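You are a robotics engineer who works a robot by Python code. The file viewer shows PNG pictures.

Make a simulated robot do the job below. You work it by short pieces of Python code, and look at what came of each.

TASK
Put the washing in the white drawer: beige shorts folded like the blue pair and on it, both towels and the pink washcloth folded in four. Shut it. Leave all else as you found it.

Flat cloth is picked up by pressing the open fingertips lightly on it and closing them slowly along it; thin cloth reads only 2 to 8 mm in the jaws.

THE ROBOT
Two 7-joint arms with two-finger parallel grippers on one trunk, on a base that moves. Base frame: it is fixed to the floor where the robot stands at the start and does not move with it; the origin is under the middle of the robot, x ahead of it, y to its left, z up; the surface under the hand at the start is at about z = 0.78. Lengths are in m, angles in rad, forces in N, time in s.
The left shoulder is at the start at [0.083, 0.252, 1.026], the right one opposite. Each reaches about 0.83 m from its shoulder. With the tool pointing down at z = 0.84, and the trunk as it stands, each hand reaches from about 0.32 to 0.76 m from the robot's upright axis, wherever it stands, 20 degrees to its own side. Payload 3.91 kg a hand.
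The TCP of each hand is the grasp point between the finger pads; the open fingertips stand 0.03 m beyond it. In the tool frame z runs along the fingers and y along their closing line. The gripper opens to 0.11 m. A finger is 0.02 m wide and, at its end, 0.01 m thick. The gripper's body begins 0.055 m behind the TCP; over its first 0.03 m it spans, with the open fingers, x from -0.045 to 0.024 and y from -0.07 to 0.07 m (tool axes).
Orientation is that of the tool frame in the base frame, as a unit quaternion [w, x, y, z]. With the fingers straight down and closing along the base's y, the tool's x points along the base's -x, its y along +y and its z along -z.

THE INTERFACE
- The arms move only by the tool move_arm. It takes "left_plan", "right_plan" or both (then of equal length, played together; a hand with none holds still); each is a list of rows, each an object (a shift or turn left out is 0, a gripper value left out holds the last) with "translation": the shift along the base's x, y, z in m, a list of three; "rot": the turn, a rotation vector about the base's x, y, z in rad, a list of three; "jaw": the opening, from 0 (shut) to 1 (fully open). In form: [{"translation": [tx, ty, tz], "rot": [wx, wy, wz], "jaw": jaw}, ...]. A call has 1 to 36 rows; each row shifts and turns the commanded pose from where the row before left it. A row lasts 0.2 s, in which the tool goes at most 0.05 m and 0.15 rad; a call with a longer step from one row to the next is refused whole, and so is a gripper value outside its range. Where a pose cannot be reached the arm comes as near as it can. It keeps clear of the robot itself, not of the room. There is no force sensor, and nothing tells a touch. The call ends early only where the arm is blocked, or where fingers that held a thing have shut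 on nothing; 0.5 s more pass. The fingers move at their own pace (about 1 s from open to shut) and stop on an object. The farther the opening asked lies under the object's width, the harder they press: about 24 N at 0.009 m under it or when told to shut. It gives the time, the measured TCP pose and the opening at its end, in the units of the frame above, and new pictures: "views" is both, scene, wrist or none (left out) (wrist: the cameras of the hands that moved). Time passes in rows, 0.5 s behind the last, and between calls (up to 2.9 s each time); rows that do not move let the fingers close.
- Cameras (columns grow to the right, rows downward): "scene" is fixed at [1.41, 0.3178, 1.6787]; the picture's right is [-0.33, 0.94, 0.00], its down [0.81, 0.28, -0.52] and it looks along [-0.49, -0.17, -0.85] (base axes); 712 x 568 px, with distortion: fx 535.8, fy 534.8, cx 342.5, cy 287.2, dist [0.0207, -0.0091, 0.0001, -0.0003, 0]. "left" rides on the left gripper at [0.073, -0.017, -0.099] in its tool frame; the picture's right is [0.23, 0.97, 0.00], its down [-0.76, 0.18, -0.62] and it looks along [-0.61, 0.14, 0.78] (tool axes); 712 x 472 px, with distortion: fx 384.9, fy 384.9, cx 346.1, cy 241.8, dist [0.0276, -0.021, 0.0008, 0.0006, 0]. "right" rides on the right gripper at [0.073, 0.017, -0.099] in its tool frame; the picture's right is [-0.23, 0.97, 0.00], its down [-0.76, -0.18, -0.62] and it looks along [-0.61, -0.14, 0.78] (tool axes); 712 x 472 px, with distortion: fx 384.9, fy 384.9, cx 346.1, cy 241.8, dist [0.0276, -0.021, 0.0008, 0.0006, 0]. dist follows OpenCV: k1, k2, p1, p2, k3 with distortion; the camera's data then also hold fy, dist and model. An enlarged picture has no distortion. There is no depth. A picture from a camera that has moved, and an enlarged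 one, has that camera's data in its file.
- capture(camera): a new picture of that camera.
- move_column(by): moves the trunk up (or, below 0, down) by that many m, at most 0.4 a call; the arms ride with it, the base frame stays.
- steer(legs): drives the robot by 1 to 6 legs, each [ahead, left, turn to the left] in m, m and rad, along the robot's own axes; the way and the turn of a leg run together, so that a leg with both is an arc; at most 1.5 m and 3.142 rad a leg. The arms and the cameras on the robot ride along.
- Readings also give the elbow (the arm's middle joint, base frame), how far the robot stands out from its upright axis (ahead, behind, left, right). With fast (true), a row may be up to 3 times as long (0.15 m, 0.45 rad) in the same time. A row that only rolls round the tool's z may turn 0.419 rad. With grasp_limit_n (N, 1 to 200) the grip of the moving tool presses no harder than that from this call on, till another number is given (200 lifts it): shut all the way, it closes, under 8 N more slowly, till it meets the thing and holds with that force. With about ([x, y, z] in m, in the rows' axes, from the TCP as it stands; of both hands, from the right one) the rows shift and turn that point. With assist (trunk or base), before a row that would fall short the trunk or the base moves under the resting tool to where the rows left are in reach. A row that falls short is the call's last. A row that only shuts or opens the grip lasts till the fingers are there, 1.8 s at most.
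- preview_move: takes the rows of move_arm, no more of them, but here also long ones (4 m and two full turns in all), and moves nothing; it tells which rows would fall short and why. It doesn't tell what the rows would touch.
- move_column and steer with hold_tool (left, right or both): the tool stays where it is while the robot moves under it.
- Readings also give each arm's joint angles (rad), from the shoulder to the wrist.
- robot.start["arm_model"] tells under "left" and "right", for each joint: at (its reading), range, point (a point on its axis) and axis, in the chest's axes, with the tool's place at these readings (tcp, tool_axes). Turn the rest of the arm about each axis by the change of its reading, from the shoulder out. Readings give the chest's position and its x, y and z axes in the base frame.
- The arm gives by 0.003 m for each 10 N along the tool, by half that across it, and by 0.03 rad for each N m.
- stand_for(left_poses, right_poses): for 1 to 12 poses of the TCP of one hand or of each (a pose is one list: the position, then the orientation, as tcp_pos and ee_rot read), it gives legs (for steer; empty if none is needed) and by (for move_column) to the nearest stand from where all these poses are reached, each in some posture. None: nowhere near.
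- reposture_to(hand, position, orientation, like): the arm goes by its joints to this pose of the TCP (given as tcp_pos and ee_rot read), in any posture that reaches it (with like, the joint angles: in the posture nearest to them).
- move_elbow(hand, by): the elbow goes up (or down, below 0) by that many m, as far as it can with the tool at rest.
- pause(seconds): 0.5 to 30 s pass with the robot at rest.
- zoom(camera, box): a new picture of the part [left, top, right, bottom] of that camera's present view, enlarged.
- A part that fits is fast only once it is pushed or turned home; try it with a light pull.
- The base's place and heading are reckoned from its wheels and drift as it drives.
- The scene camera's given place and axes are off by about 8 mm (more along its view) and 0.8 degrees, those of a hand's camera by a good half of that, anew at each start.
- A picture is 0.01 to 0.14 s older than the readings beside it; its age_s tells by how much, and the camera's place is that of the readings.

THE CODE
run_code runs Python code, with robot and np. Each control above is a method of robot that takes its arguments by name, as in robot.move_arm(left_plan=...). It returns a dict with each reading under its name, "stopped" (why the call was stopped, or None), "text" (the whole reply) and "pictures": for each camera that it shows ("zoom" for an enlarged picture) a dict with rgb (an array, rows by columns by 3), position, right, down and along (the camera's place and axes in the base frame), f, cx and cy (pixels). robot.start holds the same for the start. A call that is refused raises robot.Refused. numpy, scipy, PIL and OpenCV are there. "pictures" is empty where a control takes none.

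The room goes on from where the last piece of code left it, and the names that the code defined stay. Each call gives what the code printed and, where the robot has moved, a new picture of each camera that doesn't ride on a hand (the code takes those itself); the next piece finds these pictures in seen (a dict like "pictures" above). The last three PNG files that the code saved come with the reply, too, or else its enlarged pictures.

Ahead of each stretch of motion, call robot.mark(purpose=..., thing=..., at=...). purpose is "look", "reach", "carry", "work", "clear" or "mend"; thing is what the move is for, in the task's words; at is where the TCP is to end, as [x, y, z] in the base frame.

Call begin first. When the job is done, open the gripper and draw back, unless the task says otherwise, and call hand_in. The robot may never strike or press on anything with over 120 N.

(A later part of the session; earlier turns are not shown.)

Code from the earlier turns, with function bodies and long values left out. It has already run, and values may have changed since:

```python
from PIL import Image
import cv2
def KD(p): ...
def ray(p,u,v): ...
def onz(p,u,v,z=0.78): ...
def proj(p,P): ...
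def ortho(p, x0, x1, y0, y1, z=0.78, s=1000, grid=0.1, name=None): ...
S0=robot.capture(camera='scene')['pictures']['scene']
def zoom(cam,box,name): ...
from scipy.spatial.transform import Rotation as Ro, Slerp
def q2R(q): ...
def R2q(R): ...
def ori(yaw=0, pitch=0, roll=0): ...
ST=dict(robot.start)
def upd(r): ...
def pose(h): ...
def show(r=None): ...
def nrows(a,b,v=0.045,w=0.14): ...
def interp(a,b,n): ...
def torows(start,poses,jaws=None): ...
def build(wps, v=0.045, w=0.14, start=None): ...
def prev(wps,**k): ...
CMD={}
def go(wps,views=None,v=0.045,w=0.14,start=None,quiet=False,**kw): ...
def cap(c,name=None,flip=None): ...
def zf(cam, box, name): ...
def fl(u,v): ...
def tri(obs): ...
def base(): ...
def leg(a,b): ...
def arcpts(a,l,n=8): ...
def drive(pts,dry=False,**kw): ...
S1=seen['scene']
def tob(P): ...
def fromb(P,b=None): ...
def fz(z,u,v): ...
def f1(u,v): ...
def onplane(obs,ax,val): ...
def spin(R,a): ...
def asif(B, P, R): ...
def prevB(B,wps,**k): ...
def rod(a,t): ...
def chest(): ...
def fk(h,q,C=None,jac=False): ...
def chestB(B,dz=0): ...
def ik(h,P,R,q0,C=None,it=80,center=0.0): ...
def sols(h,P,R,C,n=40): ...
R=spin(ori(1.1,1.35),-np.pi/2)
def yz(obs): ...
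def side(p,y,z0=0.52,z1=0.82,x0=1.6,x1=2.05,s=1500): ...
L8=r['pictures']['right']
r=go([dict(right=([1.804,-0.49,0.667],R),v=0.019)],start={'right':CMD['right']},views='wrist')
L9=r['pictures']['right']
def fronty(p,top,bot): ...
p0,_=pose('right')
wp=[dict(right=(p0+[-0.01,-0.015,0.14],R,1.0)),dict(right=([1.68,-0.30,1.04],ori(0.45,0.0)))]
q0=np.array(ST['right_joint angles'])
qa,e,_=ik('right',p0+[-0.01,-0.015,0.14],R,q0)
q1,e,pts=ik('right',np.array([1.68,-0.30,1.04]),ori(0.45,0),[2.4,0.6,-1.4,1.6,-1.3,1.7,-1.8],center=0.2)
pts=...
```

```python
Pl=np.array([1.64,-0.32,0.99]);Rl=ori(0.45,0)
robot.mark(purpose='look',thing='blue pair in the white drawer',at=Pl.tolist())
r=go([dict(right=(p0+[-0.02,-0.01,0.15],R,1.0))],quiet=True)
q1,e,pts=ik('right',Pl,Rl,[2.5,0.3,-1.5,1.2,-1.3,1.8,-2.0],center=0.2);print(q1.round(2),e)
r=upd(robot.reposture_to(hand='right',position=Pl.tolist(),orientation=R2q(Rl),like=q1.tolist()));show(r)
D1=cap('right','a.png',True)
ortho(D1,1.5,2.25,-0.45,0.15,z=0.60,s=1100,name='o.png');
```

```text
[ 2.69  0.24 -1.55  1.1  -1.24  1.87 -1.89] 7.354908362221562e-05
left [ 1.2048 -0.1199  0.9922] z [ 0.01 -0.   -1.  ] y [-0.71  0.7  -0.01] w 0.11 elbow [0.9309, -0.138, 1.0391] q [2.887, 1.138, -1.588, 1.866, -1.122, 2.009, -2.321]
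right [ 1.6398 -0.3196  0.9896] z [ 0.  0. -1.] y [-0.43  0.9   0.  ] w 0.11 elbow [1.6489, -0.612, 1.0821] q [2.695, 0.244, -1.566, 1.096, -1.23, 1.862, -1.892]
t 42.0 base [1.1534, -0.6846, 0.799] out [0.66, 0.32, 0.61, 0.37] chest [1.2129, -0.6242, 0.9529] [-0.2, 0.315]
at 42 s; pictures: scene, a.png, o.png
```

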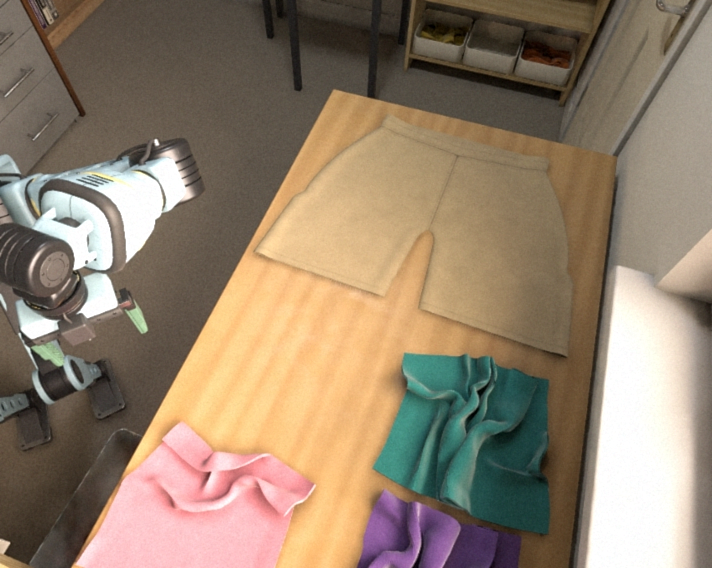

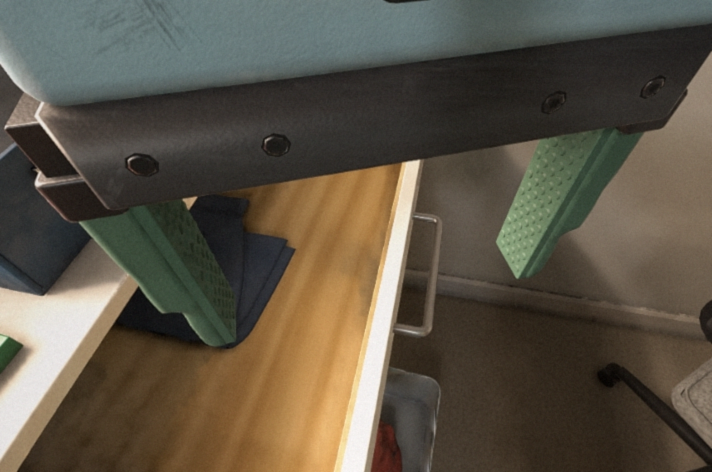

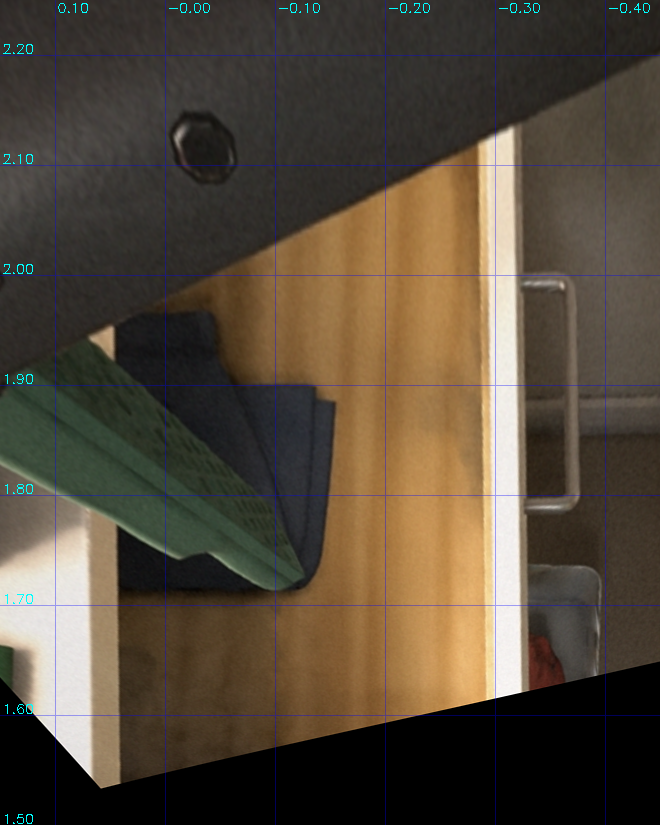

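```python
ortho(D1,1.5,2.1,-0.45,0.0,z=0.765,s=1400,grid=0.05,name='o.png')
zf('right',[90,170,330,370],'z1.png')
for uv in [(345,470),(371,470),(407,165),(420,165)]: print(onz(D1,*fl(*uv),0.765).round(4))
```

```text
[ 1.6003 -0.315   0.765 ]
[ 1.6044 -0.3331  0.765 ]
[ 1.9289 -0.3094  0.765 ]
[ 1.9324 -0.3251  0.765 ]
at 42 s; pictures: o.png, z1.png
```

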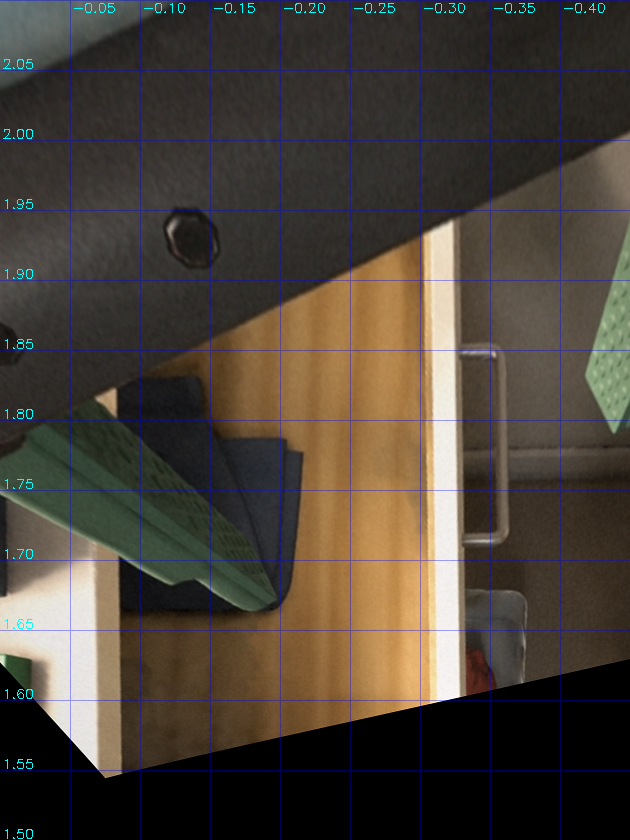

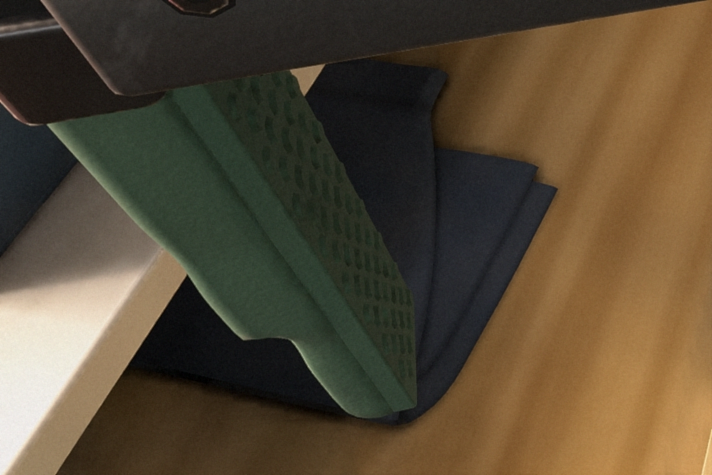

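```python
Rd=ori(0.02,0);Pg=np.array([1.70,-0.320,0.765])
robot.mark(purpose='mend',thing='white drawer',at=Pg.tolist())
r=go([dict(right=(Pg+[0,0,0.07],Rd,0.65)),dict(right=(Pg,Rd),v=0.025),dict(right=(Pg,Rd,0.0))])
if 0.012<ST['right_width']<0.04:
    robot.mark(purpose='work',thing='white drawer',at=[1.703,-0.44,0.765])
    r=go([dict(right=(Pg+[0.003,-0.12,0],Rd),v=0.015)],start={'right':CMD['right']})
D2=cap('right','a.png',True)
```

```text
left [ 1.2048 -0.118   0.9916] z [ 0.01 -0.   -1.  ] y [-0.71  0.7  -0.01] w 0.11 elbow [0.9309, -0.138, 1.0391] q [2.885, 1.14, -1.59, 1.866, -1.124, 2.007, -2.321]
right [ 1.7    -0.3134  0.7654] z [-0.    0.01 -1.  ] y [-0.01  1.    0.01] w 0.0178 elbow [1.6919, -0.6239, 0.974] q [2.368, 0.363, -1.73, 1.225, -1.428, 1.491, -1.51]
t 44.7 base [1.1534, -0.6845, 0.799] out [0.7, 0.32, 0.61, 0.42] chest [1.2129, -0.6228, 0.9535] [-0.2, 0.315]
left [ 1.2047 -0.1185  0.9917] z [ 0.01 -0.   -1.  ] y [-0.71  0.7  -0.01] w 0.11 elbow [0.9309, -0.138, 1.0391] q [2.885, 1.14, -1.59, 1.866, -1.124, 2.007, -2.321]
right [ 1.7011 -0.4332  0.7654] z [ 0.    0.01 -1.  ] y [-0.01  1.    0.01] w 0.0178 elbow [1.732, -0.7419, 0.9809] q [2.423, 0.733, -1.765, 1.724, -1.459, 1.47, -1.384]
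t 46.9 base [1.1533, -0.6847, 0.799] out [0.62, 0.32, 0.61, 0.52] chest [1.2125, -0.6237, 0.9536] [-0.2, 0.315]
at 47 s; pictures: scene, a.png
```

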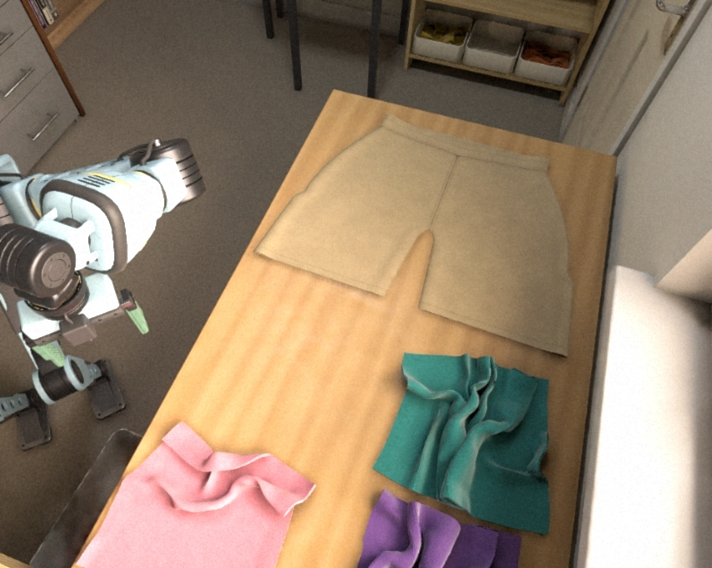

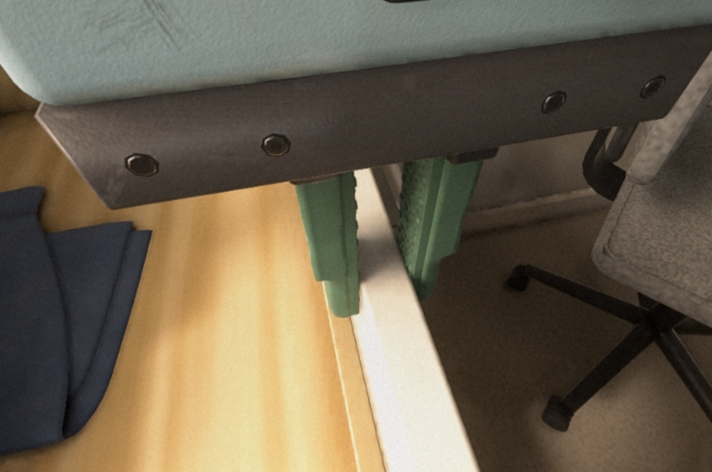

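```python
robot.mark(purpose='work',thing='white drawer',at=[1.705,-0.53,0.765])
for i in range(3):
    c=CMD['right'][0]
    r=go([dict(right=(c+[0.0006,-0.03,0],Rd),v=0.0101)],start={'right':CMD['right']},quiet=True)
    lag=pose('right')[0][1]-CMD['right'][0][1];print(pose('right')[0],lag,ST['right_elbow'],ST['right_width'])
    if r['stopped'] or lag>0.0105: break
D3=cap('right','a.png',True);cap('left','b.png',True);
```

```text
[ 1.7013 -0.4632  0.7653] 0.006799999999999973 [1.7349, -0.7711, 0.9799] 0.0178
[ 1.7018 -0.4928  0.7653] 0.007199999999999984 [1.736, -0.802, 0.977] 0.0178
[ 1.7019 -0.523   0.7652] 0.007000000000000006 [1.7329, -0.8319, 0.974] 0.0178
at 50 s; pictures: scene, a.png, b.png
```

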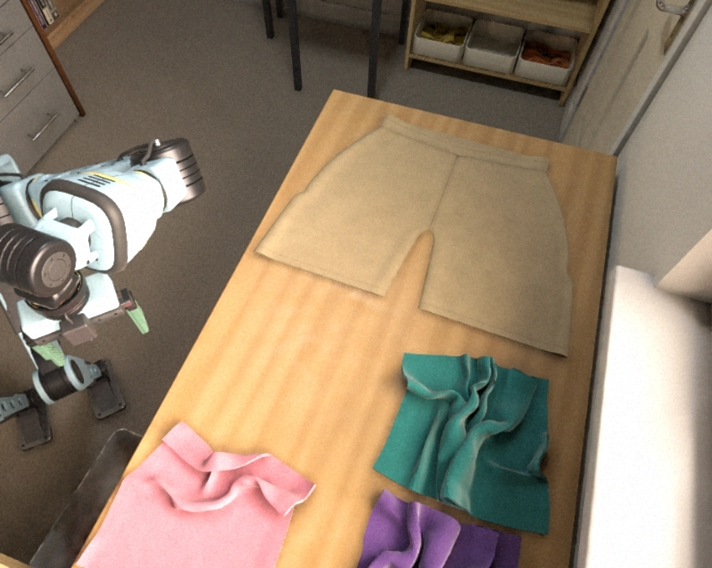

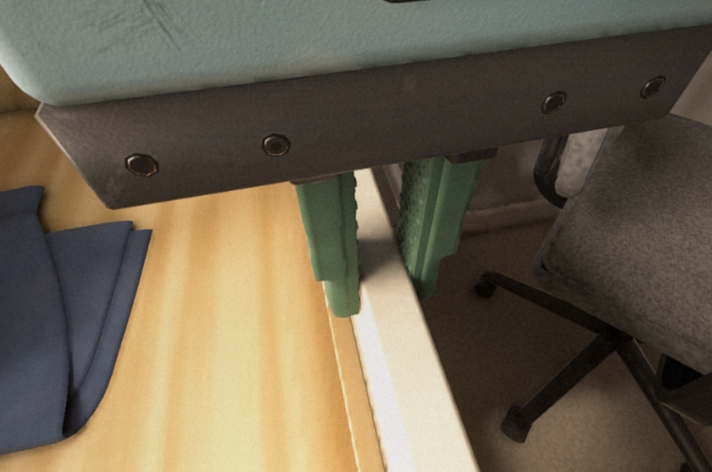

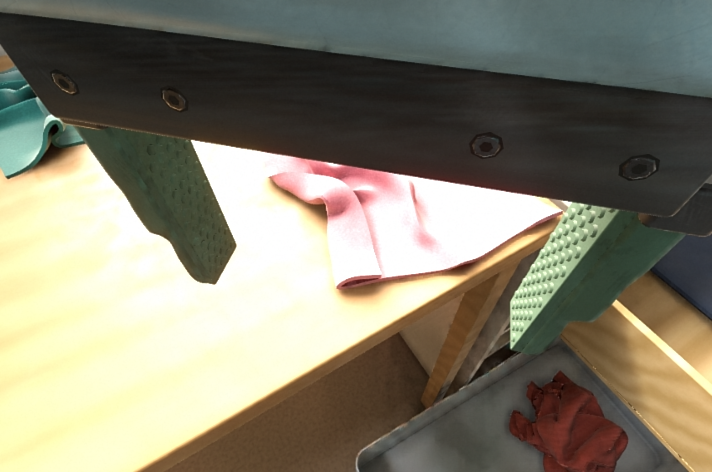

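```python
Pl=np.array([1.69,-0.30,0.96]);Rl=ori(0.5,0)
robot.mark(purpose='clear',thing='white drawer',at=Pl.tolist())
c=pose('right')[0]
r=go([dict(right=(c,Rd,0.6)),dict(right=(c+[0,0,0.07],Rd,1.0)),dict(right=(Pl,Rl))],start={'right':CMD['right']})
D4=cap('right','a.png',True)
im=ortho(D4,1.55,2.15,-0.55,0.1,z=0.60,s=1200,grid=0.05)
Image.fromarray((255*(im/255.)**0.55).astype(np.uint8)).save('o.png')
```

```text
left [ 1.2051 -0.1202  0.9926] z [ 0.01 -0.   -1.  ] y [-0.71  0.71 -0.01] w 0.11 elbow [0.9309, -0.138, 1.0391] q [2.883, 1.14, -1.59, 1.868, -1.124, 2.007, -2.321]
right [ 1.6903 -0.3002  0.9609] z [ 0. -0. -1.] y [-0.48  0.88 -0.  ] w 0.11 elbow [1.6439, -0.5921, 1.063] q [2.627, 0.187, -1.604, 0.876, -1.307, 1.838, -2.126]
t 52.2 base [1.1534, -0.6847, 0.799] out [0.71, 0.32, 0.61, 0.36] chest [1.2128, -0.6249, 0.9539] [-0.2, 0.315]
at 52 s; pictures: scene, a.png, o.png
```

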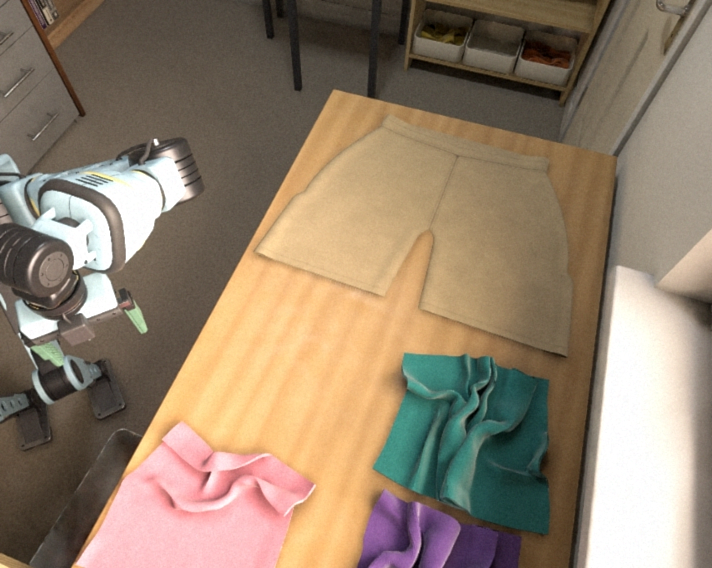

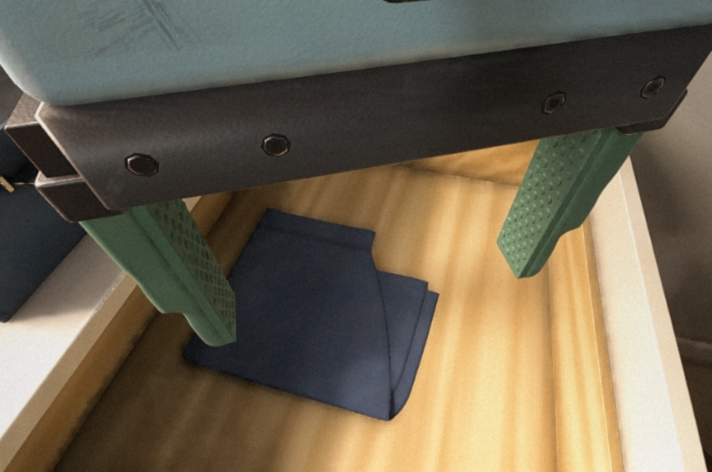

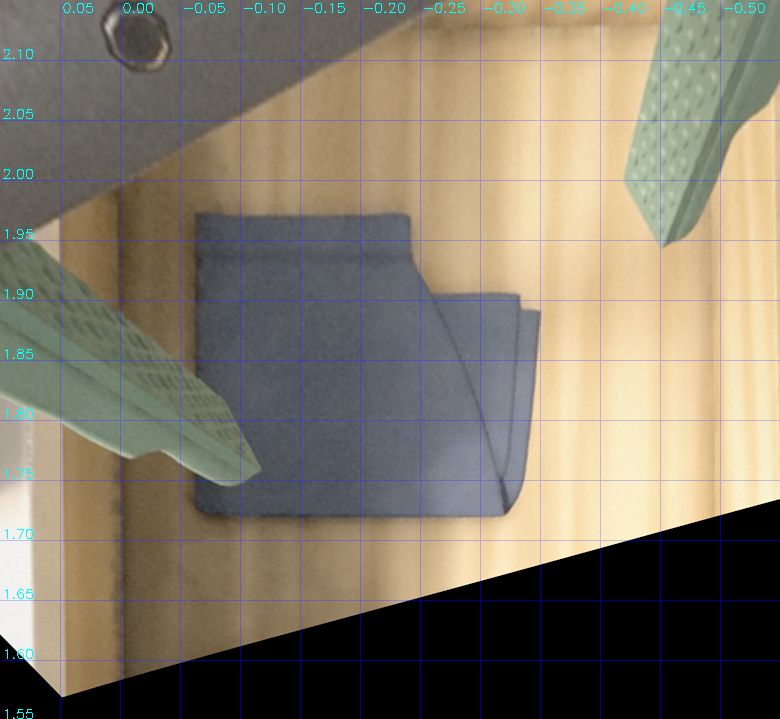

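```python
def gam(name,g=0.55):
    im=np.array(Image.open(name));Image.fromarray((255*(im/255.)**g).astype(np.uint8)).save(name)
ZB=zf('right',[170,190,460,430],'z1.png');gam('z1.png')
zf('right',[340,250,460,430],'z2.png');gam('z2.png')
dy=np.array([0,0,0])
# D3 and D4 share the drawer's position
print(tri([(D3,*fl(151,231)),(D4,*fl(438,293))]))
print(tri([(D3,*fl(133,223)),(D4,*fl(427,282))]))
print(tri([(D3,*fl(44,187)),(D4,*fl(375,232))]))
print(tri([(D3,*fl(64,437)),(D4,*fl(391,419))]))
```

```text
(array([ 1.91155062, -0.35037817,  0.56194217]), [0.0026, 0.0026])
(array([ 1.92520169, -0.33192051,  0.56295544]), [0.0024, 0.0024])
(array([ 1.99186046, -0.23534175,  0.56943884]), [0.0018, 0.0018])
(array([ 1.72582907, -0.32236458,  0.57640561]), [0.0025, 0.0025])
at 52 s; pictures: z1.png, z2.png
```

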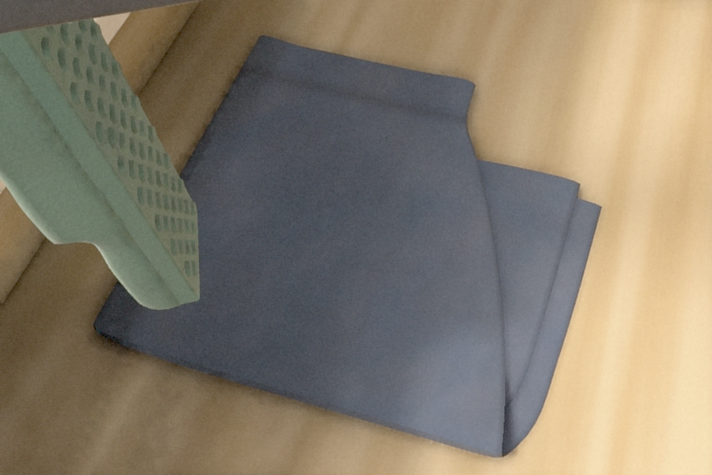

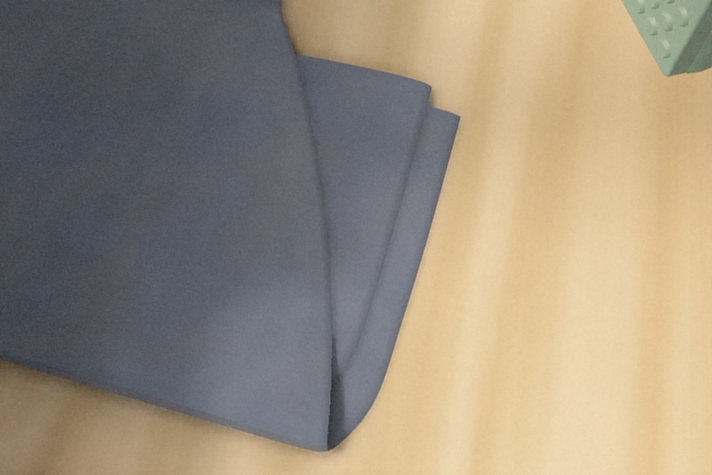

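```python
S2=seen['scene']
def crop(p,box,s,name=None):
    im=p['rgb'][box[1]:box[3],box[0]:box[2]];im=cv2.resize(im,None,fx=s,fy=s,interpolation=cv2.INTER_CUBIC)
    im=(255*(im/255.)**0.6).astype(np.uint8)
    if name: Image.fromarray(im).save(name)
    return im
Image.fromarray(np.hstack([crop(L:=S0,[320,0,500,130],4),crop(S1,[0,60,180,190],4)])).save('a.png')
pts=np.array([onz(S2,*uv,0.01) for uv in [(20,450),(50,441),(95,420),(125,408)]]);print(pts.round(3),pts.mean(0)-0.08*np.array([np.cos(.8),np.sin(.8),0]))
print(onz(S2,118,431,0.22))
# same body points in two pictures, in the robot's own frame
def inbase(p,B):
    Rz=Ro.from_euler('z',-B[2]);q=dict(p)
    q['position']=Rz.apply(np.array(p['position'])-[B[0],B[1],0])
    for k in('right','down','along'): q[k]=Rz.apply(np.array(p[k]))
    return q
A0=inbase(S0,[-0.0028,0.0017,-0.003]);A1=inbase(S1,[0.8005,-0.755,0.609])
print('belly corner',tri([(A0,452,45),(A1,72,147)]))
print('knee',tri([(A0,424,108),(A1,105,262)]))
```

```text
[[ 1.327 -0.756  0.01 ]
 [ 1.274 -0.687  0.01 ]
 [ 1.172 -0.593  0.01 ]
 [ 1.107 -0.525  0.01 ]] [ 1.16447936 -0.69765998  0.01      ]
[ 1.20789424 -0.40254249  0.22      ]
belly corner (array([-0.04198751,  0.14450775,  0.70315442]), [0.0002, 0.0002])
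knee (array([0.35883856, 0.18721938, 0.76483661]), [0.0414, 0.0414])
at 52 s; pictures: a.png
```

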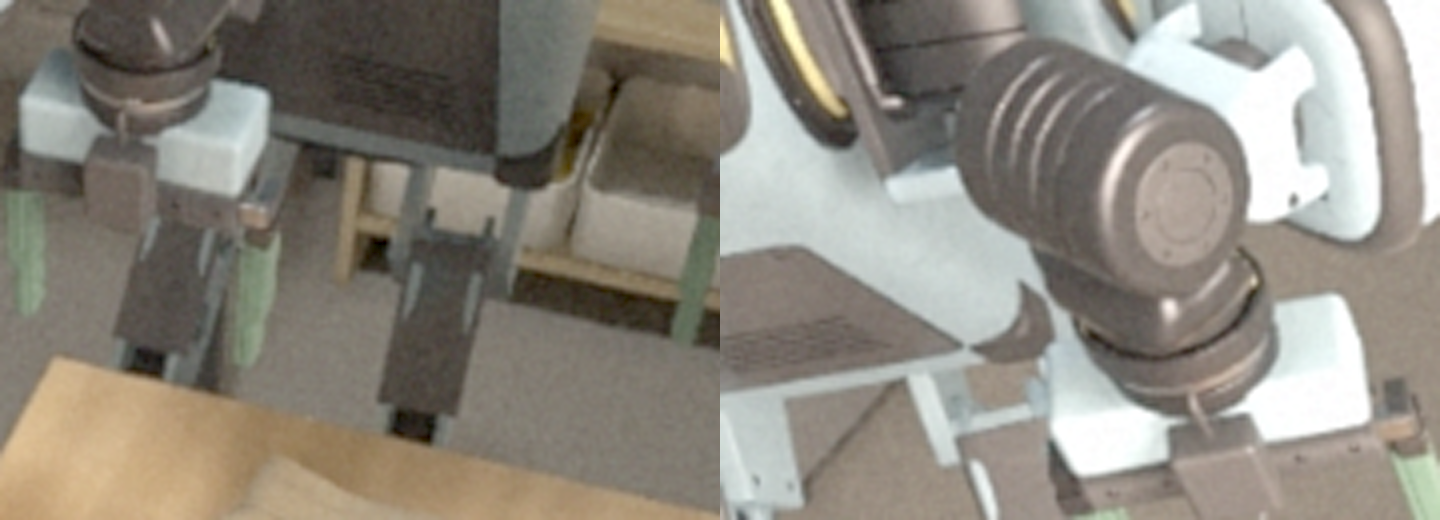

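```python
drive([[0.85,-0.62,1.35],[0.73,-0.42,1.66],[0.72,-0.23,1.69]],dry=True)
robot.mark(purpose='reach',thing='beige shorts',at=[0.78,0.43,1.04])
r=upd(robot.move_column(by=0.08));show(r)
r=drive([[0.85,-0.62,1.35],[0.73,-0.42,1.66],[0.72,-0.23,1.69]])
T1r=cap('right','a.png',True);T1l=cap('left','b.png',True)
```

```text
[[1.15, -0.68, 0.8], [1.11, -0.66, 0.89], [1.06, -0.64, 0.98], [1.01, -0.63, 1.07], [0.95, -0.62, 1.17], [0.9, -0.62, 1.26], [0.85, -0.62, 1.35]]
[[0.85, -0.62, 1.35], [0.83, -0.58, 1.4], [0.82, -0.55, 1.45], [0.8, -0.52, 1.5], [0.78, -0.48, 1.56], [0.75, -0.45, 1.61], [0.73, -0.42, 1.66]]
[[0.73, -0.42, 1.66], [0.73, -0.39, 1.66], [0.73, -0.36, 1.67], [0.73, -0.32, 1.67], [0.72, -0.29, 1.68], [0.72, -0.26, 1.68], [0.72, -0.23, 1.69]]
left [ 1.2045 -0.1193  1.0716] z [ 0.01 -0.   -1.  ] y [-0.71  0.7  -0.01] w 0.11 elbow [0.9309, -0.1459, 1.119] q [2.777, 1.107, -1.573, 1.808, -1.154, 2.005, -2.351]
right [ 1.69   -0.2994  1.04  ] z [ 0.  0. -1.] y [-0.48  0.88 -0.  ] w 0.11 elbow [1.6201, -0.5819, 1.1251] q [2.487, 0.117, -1.442, 0.719, -1.487, 1.908, -2.21]
t 53.7 base [1.1534, -0.6846, 0.799] out [0.7, 0.32, 0.6, 0.33] chest [1.2004, -0.6368, 1.0305] [-0.28, 0.235]
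left [0.3223 0.1629 1.0724] z [ 0.01  0.01 -1.  ] y [-0.99 -0.1  -0.01] w 0.11 elbow [0.17, -0.066, 1.1188] q [2.777, 1.105, -1.573, 1.806, -1.154, 2.007, -2.353]
right [0.7681 0.4259 1.0405] z [ 0.  0. -1.] y [-0.98  0.18  0.  ] w 0.11 elbow [0.9419, 0.1931, 1.1261] q [2.489, 0.113, -1.443, 0.71, -1.485, 1.909, -2.211]
t 61.7 base [0.7308, -0.2359, 1.684] out [0.7, 0.32, 0.6, 0.33] chest [0.7209, -0.1671, 1.0309] [-0.279, 0.235]
at 62 s; pictures: scene, a.png, b.png
```

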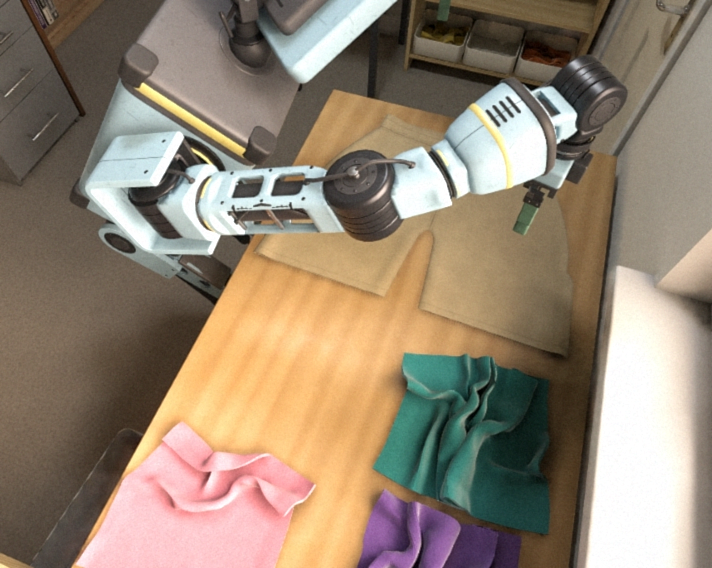

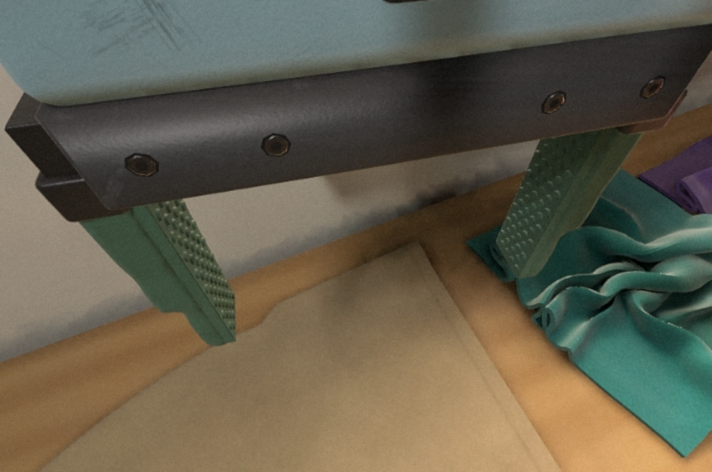

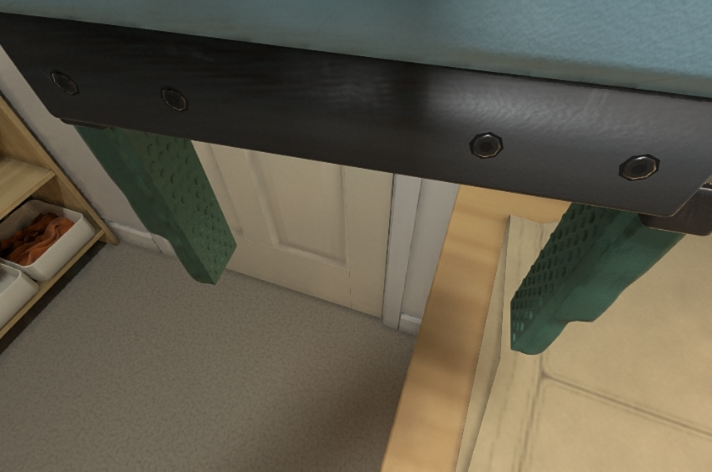

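```python
a_=ortho(T1r,0.3,1.3,0.15,0.7,s=800,grid=0.05);b_=ortho(T1l,0.3,1.3,0.15,0.7,s=800,grid=0.05);c_=ortho(S0,0.3,1.3,0.15,0.7,s=800,grid=0.05)
Image.fromarray(np.hstack([a_,b_,c_])).save('o.png')
print('hem far',onz(T1r,*fl(419,242)),onz(S0,568,356))
print('green near',onz(T1r,*fl(683,457)),onz(S0,403,353))
print('waist far',onz(T1l,*fl(510,215)),onz(S0,549,158))
print('seam top',onz(T1l,*fl(541,376)),onz(S0,458,154))
print('edge',onz(T1l,*fl(459,186)),onz(T1l,*fl(382,470)),onz(T1r,*fl(5,362)),onz(T1r,*fl(500,180)))
```

```text
hem far [0.90305157 0.57561202 0.78      ] [0.89501594 0.57081452 0.78      ]
green near [0.99383055 0.2988851  0.78      ] [0.98903941 0.28685504 0.78      ]
waist far [0.42174817 0.47691467 0.78      ] [0.40694927 0.46739249 0.78      ]
seam top [0.47293257 0.2701239  0.78      ] [0.46302129 0.26772135 0.78      ]
edge [0.3470865  0.50867806 0.78      ] [0.34756613 0.14176331 0.78      ] [0.48338986 0.60783097 0.78      ] [1.05059047 0.62262648 0.78      ]
at 62 s; pictures: o.png
```

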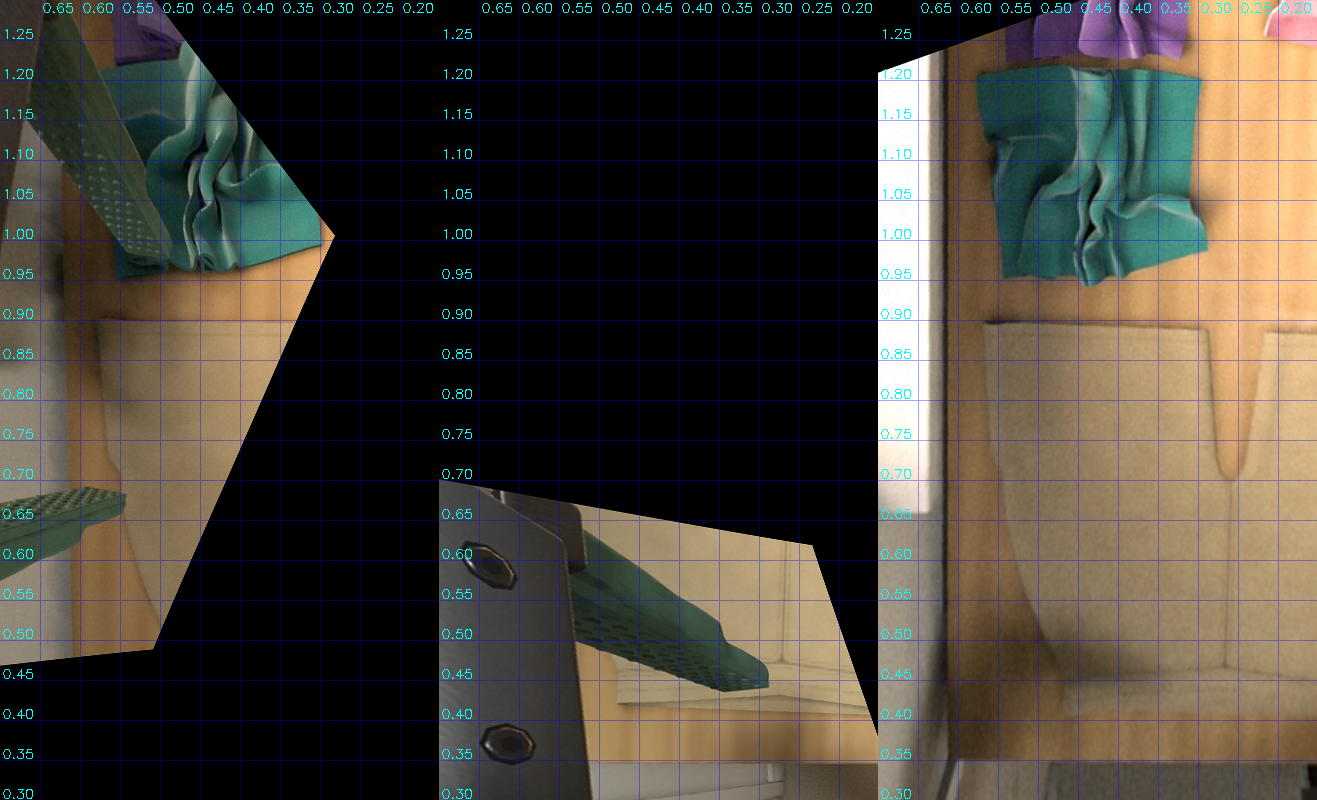

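```python
def tcp_for_tip(tip,R): return np.array(tip,float)-0.03*R.as_matrix()[:,2]
def tip(h):
    p,R=pose(h);return p+0.03*R.as_matrix()[:,2]
RR=ori(np.pi/2,0.40);RL=ori(np.pi/2,0.25)
tr=np.array([0.862,0.562,0.825]);tl=np.array([0.452,0.460,0.825])
wp=[dict(right=(tcp_for_tip(tr+[-0.01,-0.04,0.05],RR),RR,0.42),left=(tcp_for_tip(tl+[-0.01,-0.03,0.05],RL),RL,0.42)),dict(right=(tcp_for_tip(tr,RR),RR),left=(tcp_for_tip(tl,RL),RL),v=0.035)]
r=prev(wp+[dict(right=(tcp_for_tip(tr-[0,0,0.045],RR),RR),left=(tcp_for_tip(tl-[0,0,0.045],RL),RL))])
if 'every row is in reach' in r['text']:
    robot.mark(purpose='reach',thing='beige shorts',at=tcp_for_tip(tr,RR).tolist())
    go(wp)
    T2r=cap('right','a.png',True);T2l=cap('left','b.png',True)
```

```text
11 rows: every row is in reach
left [0.4524 0.4536 0.8542] z [ 0.    0.24 -0.97] y [-1.  0.  0.] w 0.0468 elbow [0.3291, 0.124, 1.044] q [2.262, 0.408, -1.686, 1.035, -1.585, 1.325, -2.618]
right [0.8625 0.5513 0.8526] z [-0.    0.38 -0.92] y [-1.  0.  0.] w 0.0462 elbow [1.0131, 0.209, 1.0231] q [2.183, 0.333, -1.557, 0.829, -1.808, 1.267, -2.498]
t 64.1 base [0.7308, -0.2356, 1.684] out [0.79, 0.32, 0.43, 0.4] chest [0.7209, -0.1666, 1.0314] [-0.279, 0.235]
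at 64 s; pictures: scene, a.png, b.png
```

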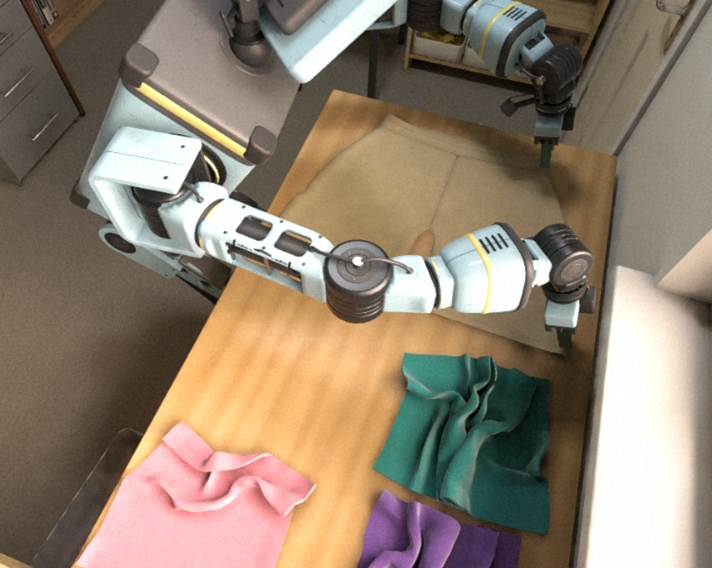

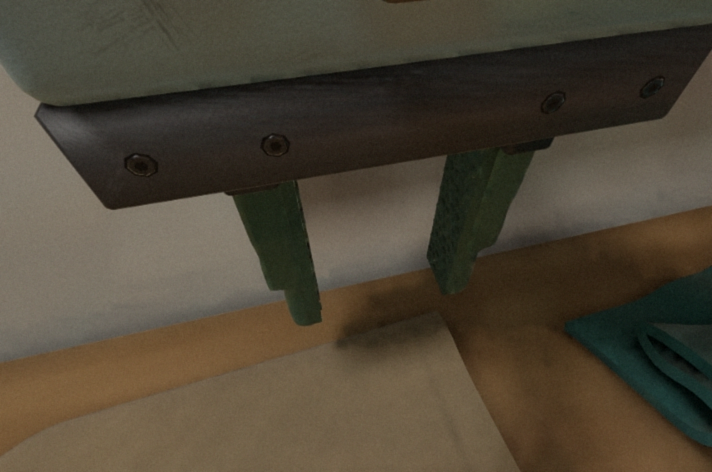

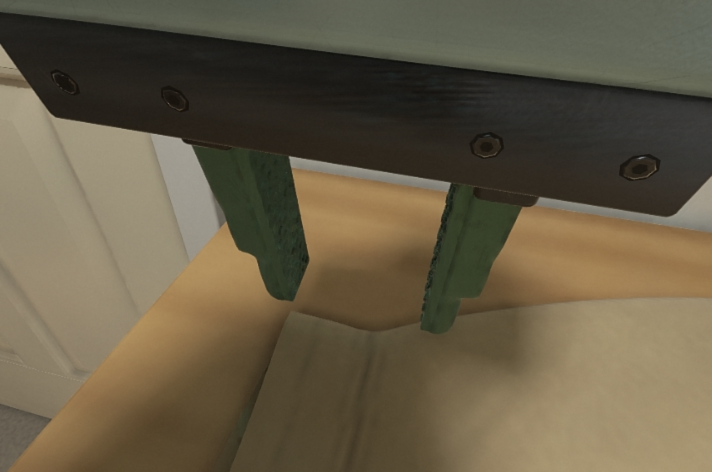

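```python
print('hem',tri([(T1r,*fl(419,242)),(T2r,*fl(437,312))]))
print('green far corner',tri([(T1r,*fl(468,240)),(T2r,*fl(564,328))]))
print('waist',tri([(T1l,*fl(510,215)),(T2l,*fl(291,311))]))
for z in (0.78,0.79):
    print(z,onz(T2r,*fl(437,312),z),onz(T2r,*fl(300,352),z),'|',onz(T2l,*fl(291,311),z),onz(T2l,*fl(372,330),z),onz(T2l,*fl(480,312),z))
# check of the camera against its own fingertips
def tipcorners(h):
    p,R=pose(h);w=ST[h+'_width'];return [p+R.apply([0.01,s*w/2,0.03]) for s in(-1,1)]
for h,p in(('right',T2r),('left',T2l)): print(h,[np.round(fl(*uv),1) for uv in proj(p,tipcorners(h))])
a_=ortho(T2r,0.75,1.0,0.45,0.65,z=0.785,s=2500,grid=0.02);b_=ortho(T2l,0.33,0.58,0.37,0.57,z=0.785,s=2500,grid=0.02)
Image.fromarray((255*(np.hstack([a_,b_])/255.)**0.6).astype(np.uint8)).save('o.png')
```

```text
hem (array([0.89073473, 0.55962959, 0.80595901]), [0.0003, 0.0003])
green far corner (array([0.95138485, 0.55387504, 0.78447151]), [0.0027, 0.0027])
waist (array([0.41896575, 0.46428779, 0.79378203]), [0.0007, 0.0007])
0.78 [0.90114375 0.58642088 0.78      ] [0.83094701 0.58047142 0.78      ] | [0.41355447 0.47593681 0.78      ] [0.45500966 0.47511557 0.78      ] [0.50653044 0.5008149  0.78      ]
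0.79 [0.89700209 0.57602907 0.79      ] [0.83197447 0.57051771 0.79      ] | [0.41721247 0.4681353  0.79      ] [0.45592773 0.46736834 0.79      ] [0.5040433  0.49136911 0.79      ]
right [array([430.8, 294.4]), array([309. , 320.3])]
left [array([423.2, 319.9]), array([299.1, 293.6])]
Traceback (most recent call last):
  File "code35", line 12, in <module>
    Image.fromarray((255*(np.hstack([a_,b_])/255.)**0.6).astype(np.uint8)).save('o.png')
                          ~~~~~~~~~^^^^^^^^^
ValueError: all the input array dimensions except for the concatenation axis must match exactly, but along dimension 0, the array at index 0 has size 625 and the array at index 1 has size 624
at 64 s; pictures: none, as the robot has not moved
```

```python
def lag():
    return {h:((pose(h)[0]-CMD[h][0])*1000).round(1).tolist() for h in CMD}
def cs(*hs): return {h:CMD[h] for h in (hs or ('left','right'))}
tr=np.array([0.856,0.553,0.786]);tl=np.array([0.455,0.456,0.7845])
robot.mark(purpose='reach',thing='beige shorts',at=tcp_for_tip(tr,RR).tolist())
print(lag())
go([dict(right=(tcp_for_tip(tr+[0,0,0.012],RR),RR),left=(tcp_for_tip(tl+[0,0,0.012],RL),RL),v=0.016),dict(right=(tcp_for_tip(tr,RR),RR),left=(tcp_for_tip(tl,RL),RL),v=0.0061)],start=cs())
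print(lag())
T3r=cap('right','a.png',True);T3l=cap('left','b.png',True)
```

```text
{'right': [0.5, 1.0, -0.0], 'left': [0.4, 1.0, 0.1]}
left [0.4546 0.4494 0.8157] z [ 0.    0.25 -0.97] y [-1.  0.  0.] w 0.0466 elbow [0.326, 0.1229, 1.0249] q [2.204, 0.419, -1.703, 1.068, -1.623, 1.262, -2.585]
right [0.8556 0.5419 0.8171] z [ 0.    0.39 -0.92] y [-1.  0. -0.] w 0.0462 elbow [1.0199, 0.2079, 1.0059] q [2.131, 0.356, -1.58, 0.904, -1.847, 1.216, -2.424]
t 65.3 base [0.7308, -0.2357, 1.684] out [0.78, 0.32, 0.43, 0.41] chest [0.721, -0.1673, 1.0319] [-0.279, 0.235]
{'right': [-0.4, 0.6, 3.5], 'left': [-0.4, 0.8, 2.1]}
at 65 s; pictures: scene, a.png, b.png
```

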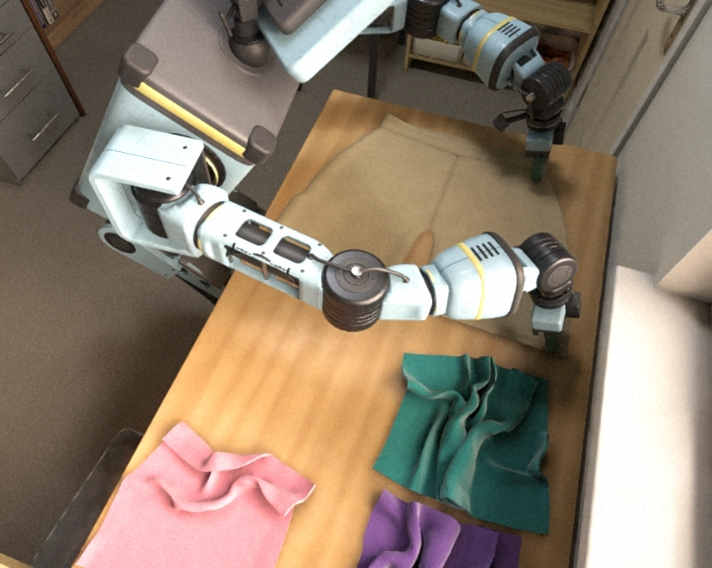

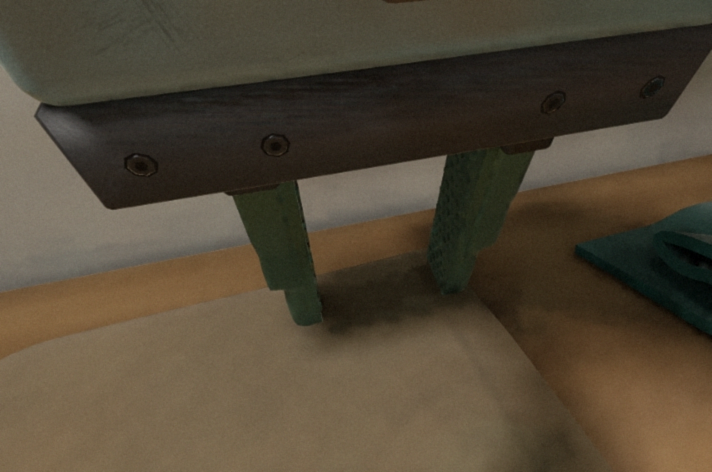

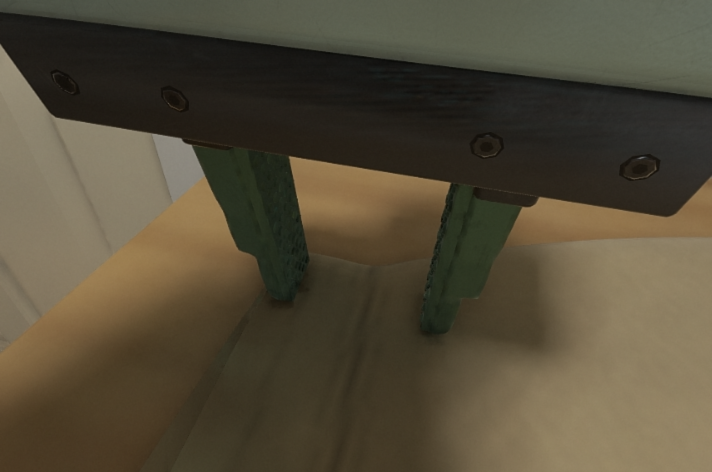

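```python
def pinch(shift,j0,n=5,hold=2,**kw):
    # shift: {hand: total translation while the jaws close}; j0: {hand: jaw at the start}
    pl={}
    for h,s in shift.items():
        js=list(np.linspace(j0[h],0.125,n)[1:])+[0.0]
        rows=[{'translation':[float(x)/n for x in s],'jaw':float(j)} for j in js]+[{'jaw':0.0}]*hold
        pl[h+'_plan']=rows;CMD[h]=(CMD[h][0]+np.array(s),CMD[h][1])
    r=upd(robot.move_arm(**pl,**kw));print({h:ST[h+'_width'] for h in shift},lag(),r['stopped']);return r
robot.mark(purpose='work',thing='beige shorts',at=(CMD['right'][0]+[-0.018,0,0]).tolist())
pinch({'right':[-0.018,0,0.001],'left':[0.018,0,0]},{'right':0.42,'left':0.42},n=6,hold=1)
T4r=cap('right','a.png',True);T4l=cap('left','b.png',True)
```

```text
{'right': 0.009, 'left': 0.0104} {'right': [0.5, 0.5, 2.5], 'left': [-0.6, 0.8, 2.2]} None
at 67 s; pictures: scene, a.png, b.png
```

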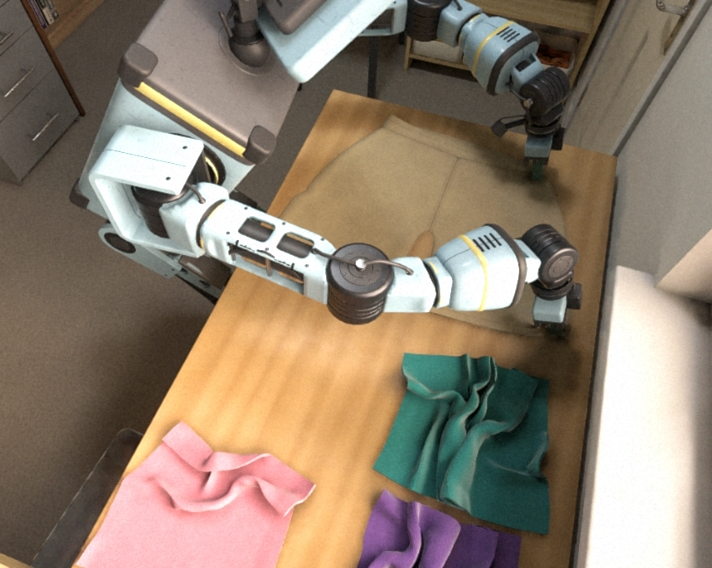

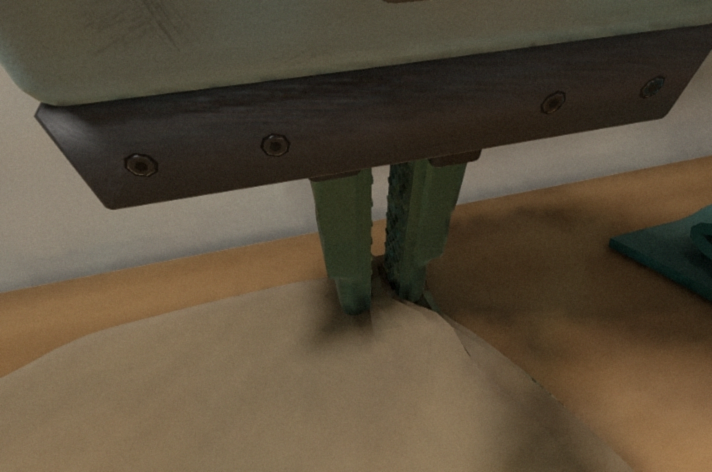

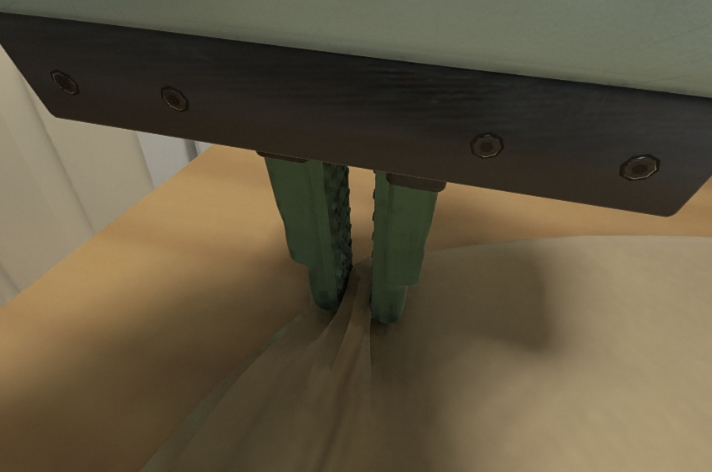

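```python
def T(tp,R,j=None): return (tcp_for_tip(tp,R),R,j)
def path(fn,n,**kw):
    # fn(t)-> dict(hand=(p,R,jaw)); one row for each sample
    return [dict(fn(i/n),v=0.0499,w=0.149) for i in range(1,n+1)]
r0=CMD['right'][0]+0.03*RR.as_matrix()[:,2];l0=CMD['left'][0]+0.03*RL.as_matrix()[:,2]
def f(t):
    s=t*t*(3-2*t)*0.5+0.5*t
    ar=s*np.arctan2(0.25,0.12);al=s*np.arctan2(0.138,0.115)
    rr=0.29-0.013*min(1,3*s);rl=0.186-0.007*min(1,3*s)
    return dict(right=T([r0[0]-0.006*s,0.263+rr*np.cos(ar),r0[2]+rr*np.sin(ar)],ori(np.pi/2,0.40+0.1*s)),
                left=T([l0[0]-0.002*s,0.27+rl*np.cos(al),l0[2]+rl*np.sin(al)],ori(np.pi/2,0.25+0.25*s)))
wp=path(f,12)
r=prev(wp,start=cs())
if 'every row is in reach' in r['text']:
    robot.mark(purpose='work',thing='beige shorts',at=f(1)['right'][0].tolist())
    go(wp,start=cs())
    cap('right','a.png',True);cap('left','b.png',True)
```

```text
12 rows: every row is in reach
left [0.4712 0.3713 0.9487] z [-0.    0.48 -0.88] y [-1. -0.  0.] w 0.0104 elbow [0.2519, 0.0637, 1.0929] q [2.459, 0.688, -1.674, 1.696, -1.742, 1.311, -2.208]
right [0.8312 0.3696 1.0633] z [ 0.    0.48 -0.88] y [-1.  0. -0.] w 0.0036 elbow [1.1002, 0.164, 1.1322] q [2.559, 0.595, -1.447, 1.674, -1.684, 1.689, -1.972]
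t 70.1 base [0.7308, -0.2357, 1.684] out [0.65, 0.32, 0.51, 0.48] chest [0.721, -0.1665, 1.031] [-0.279, 0.235]
at 71 s; pictures: scene, a.png, b.png
```

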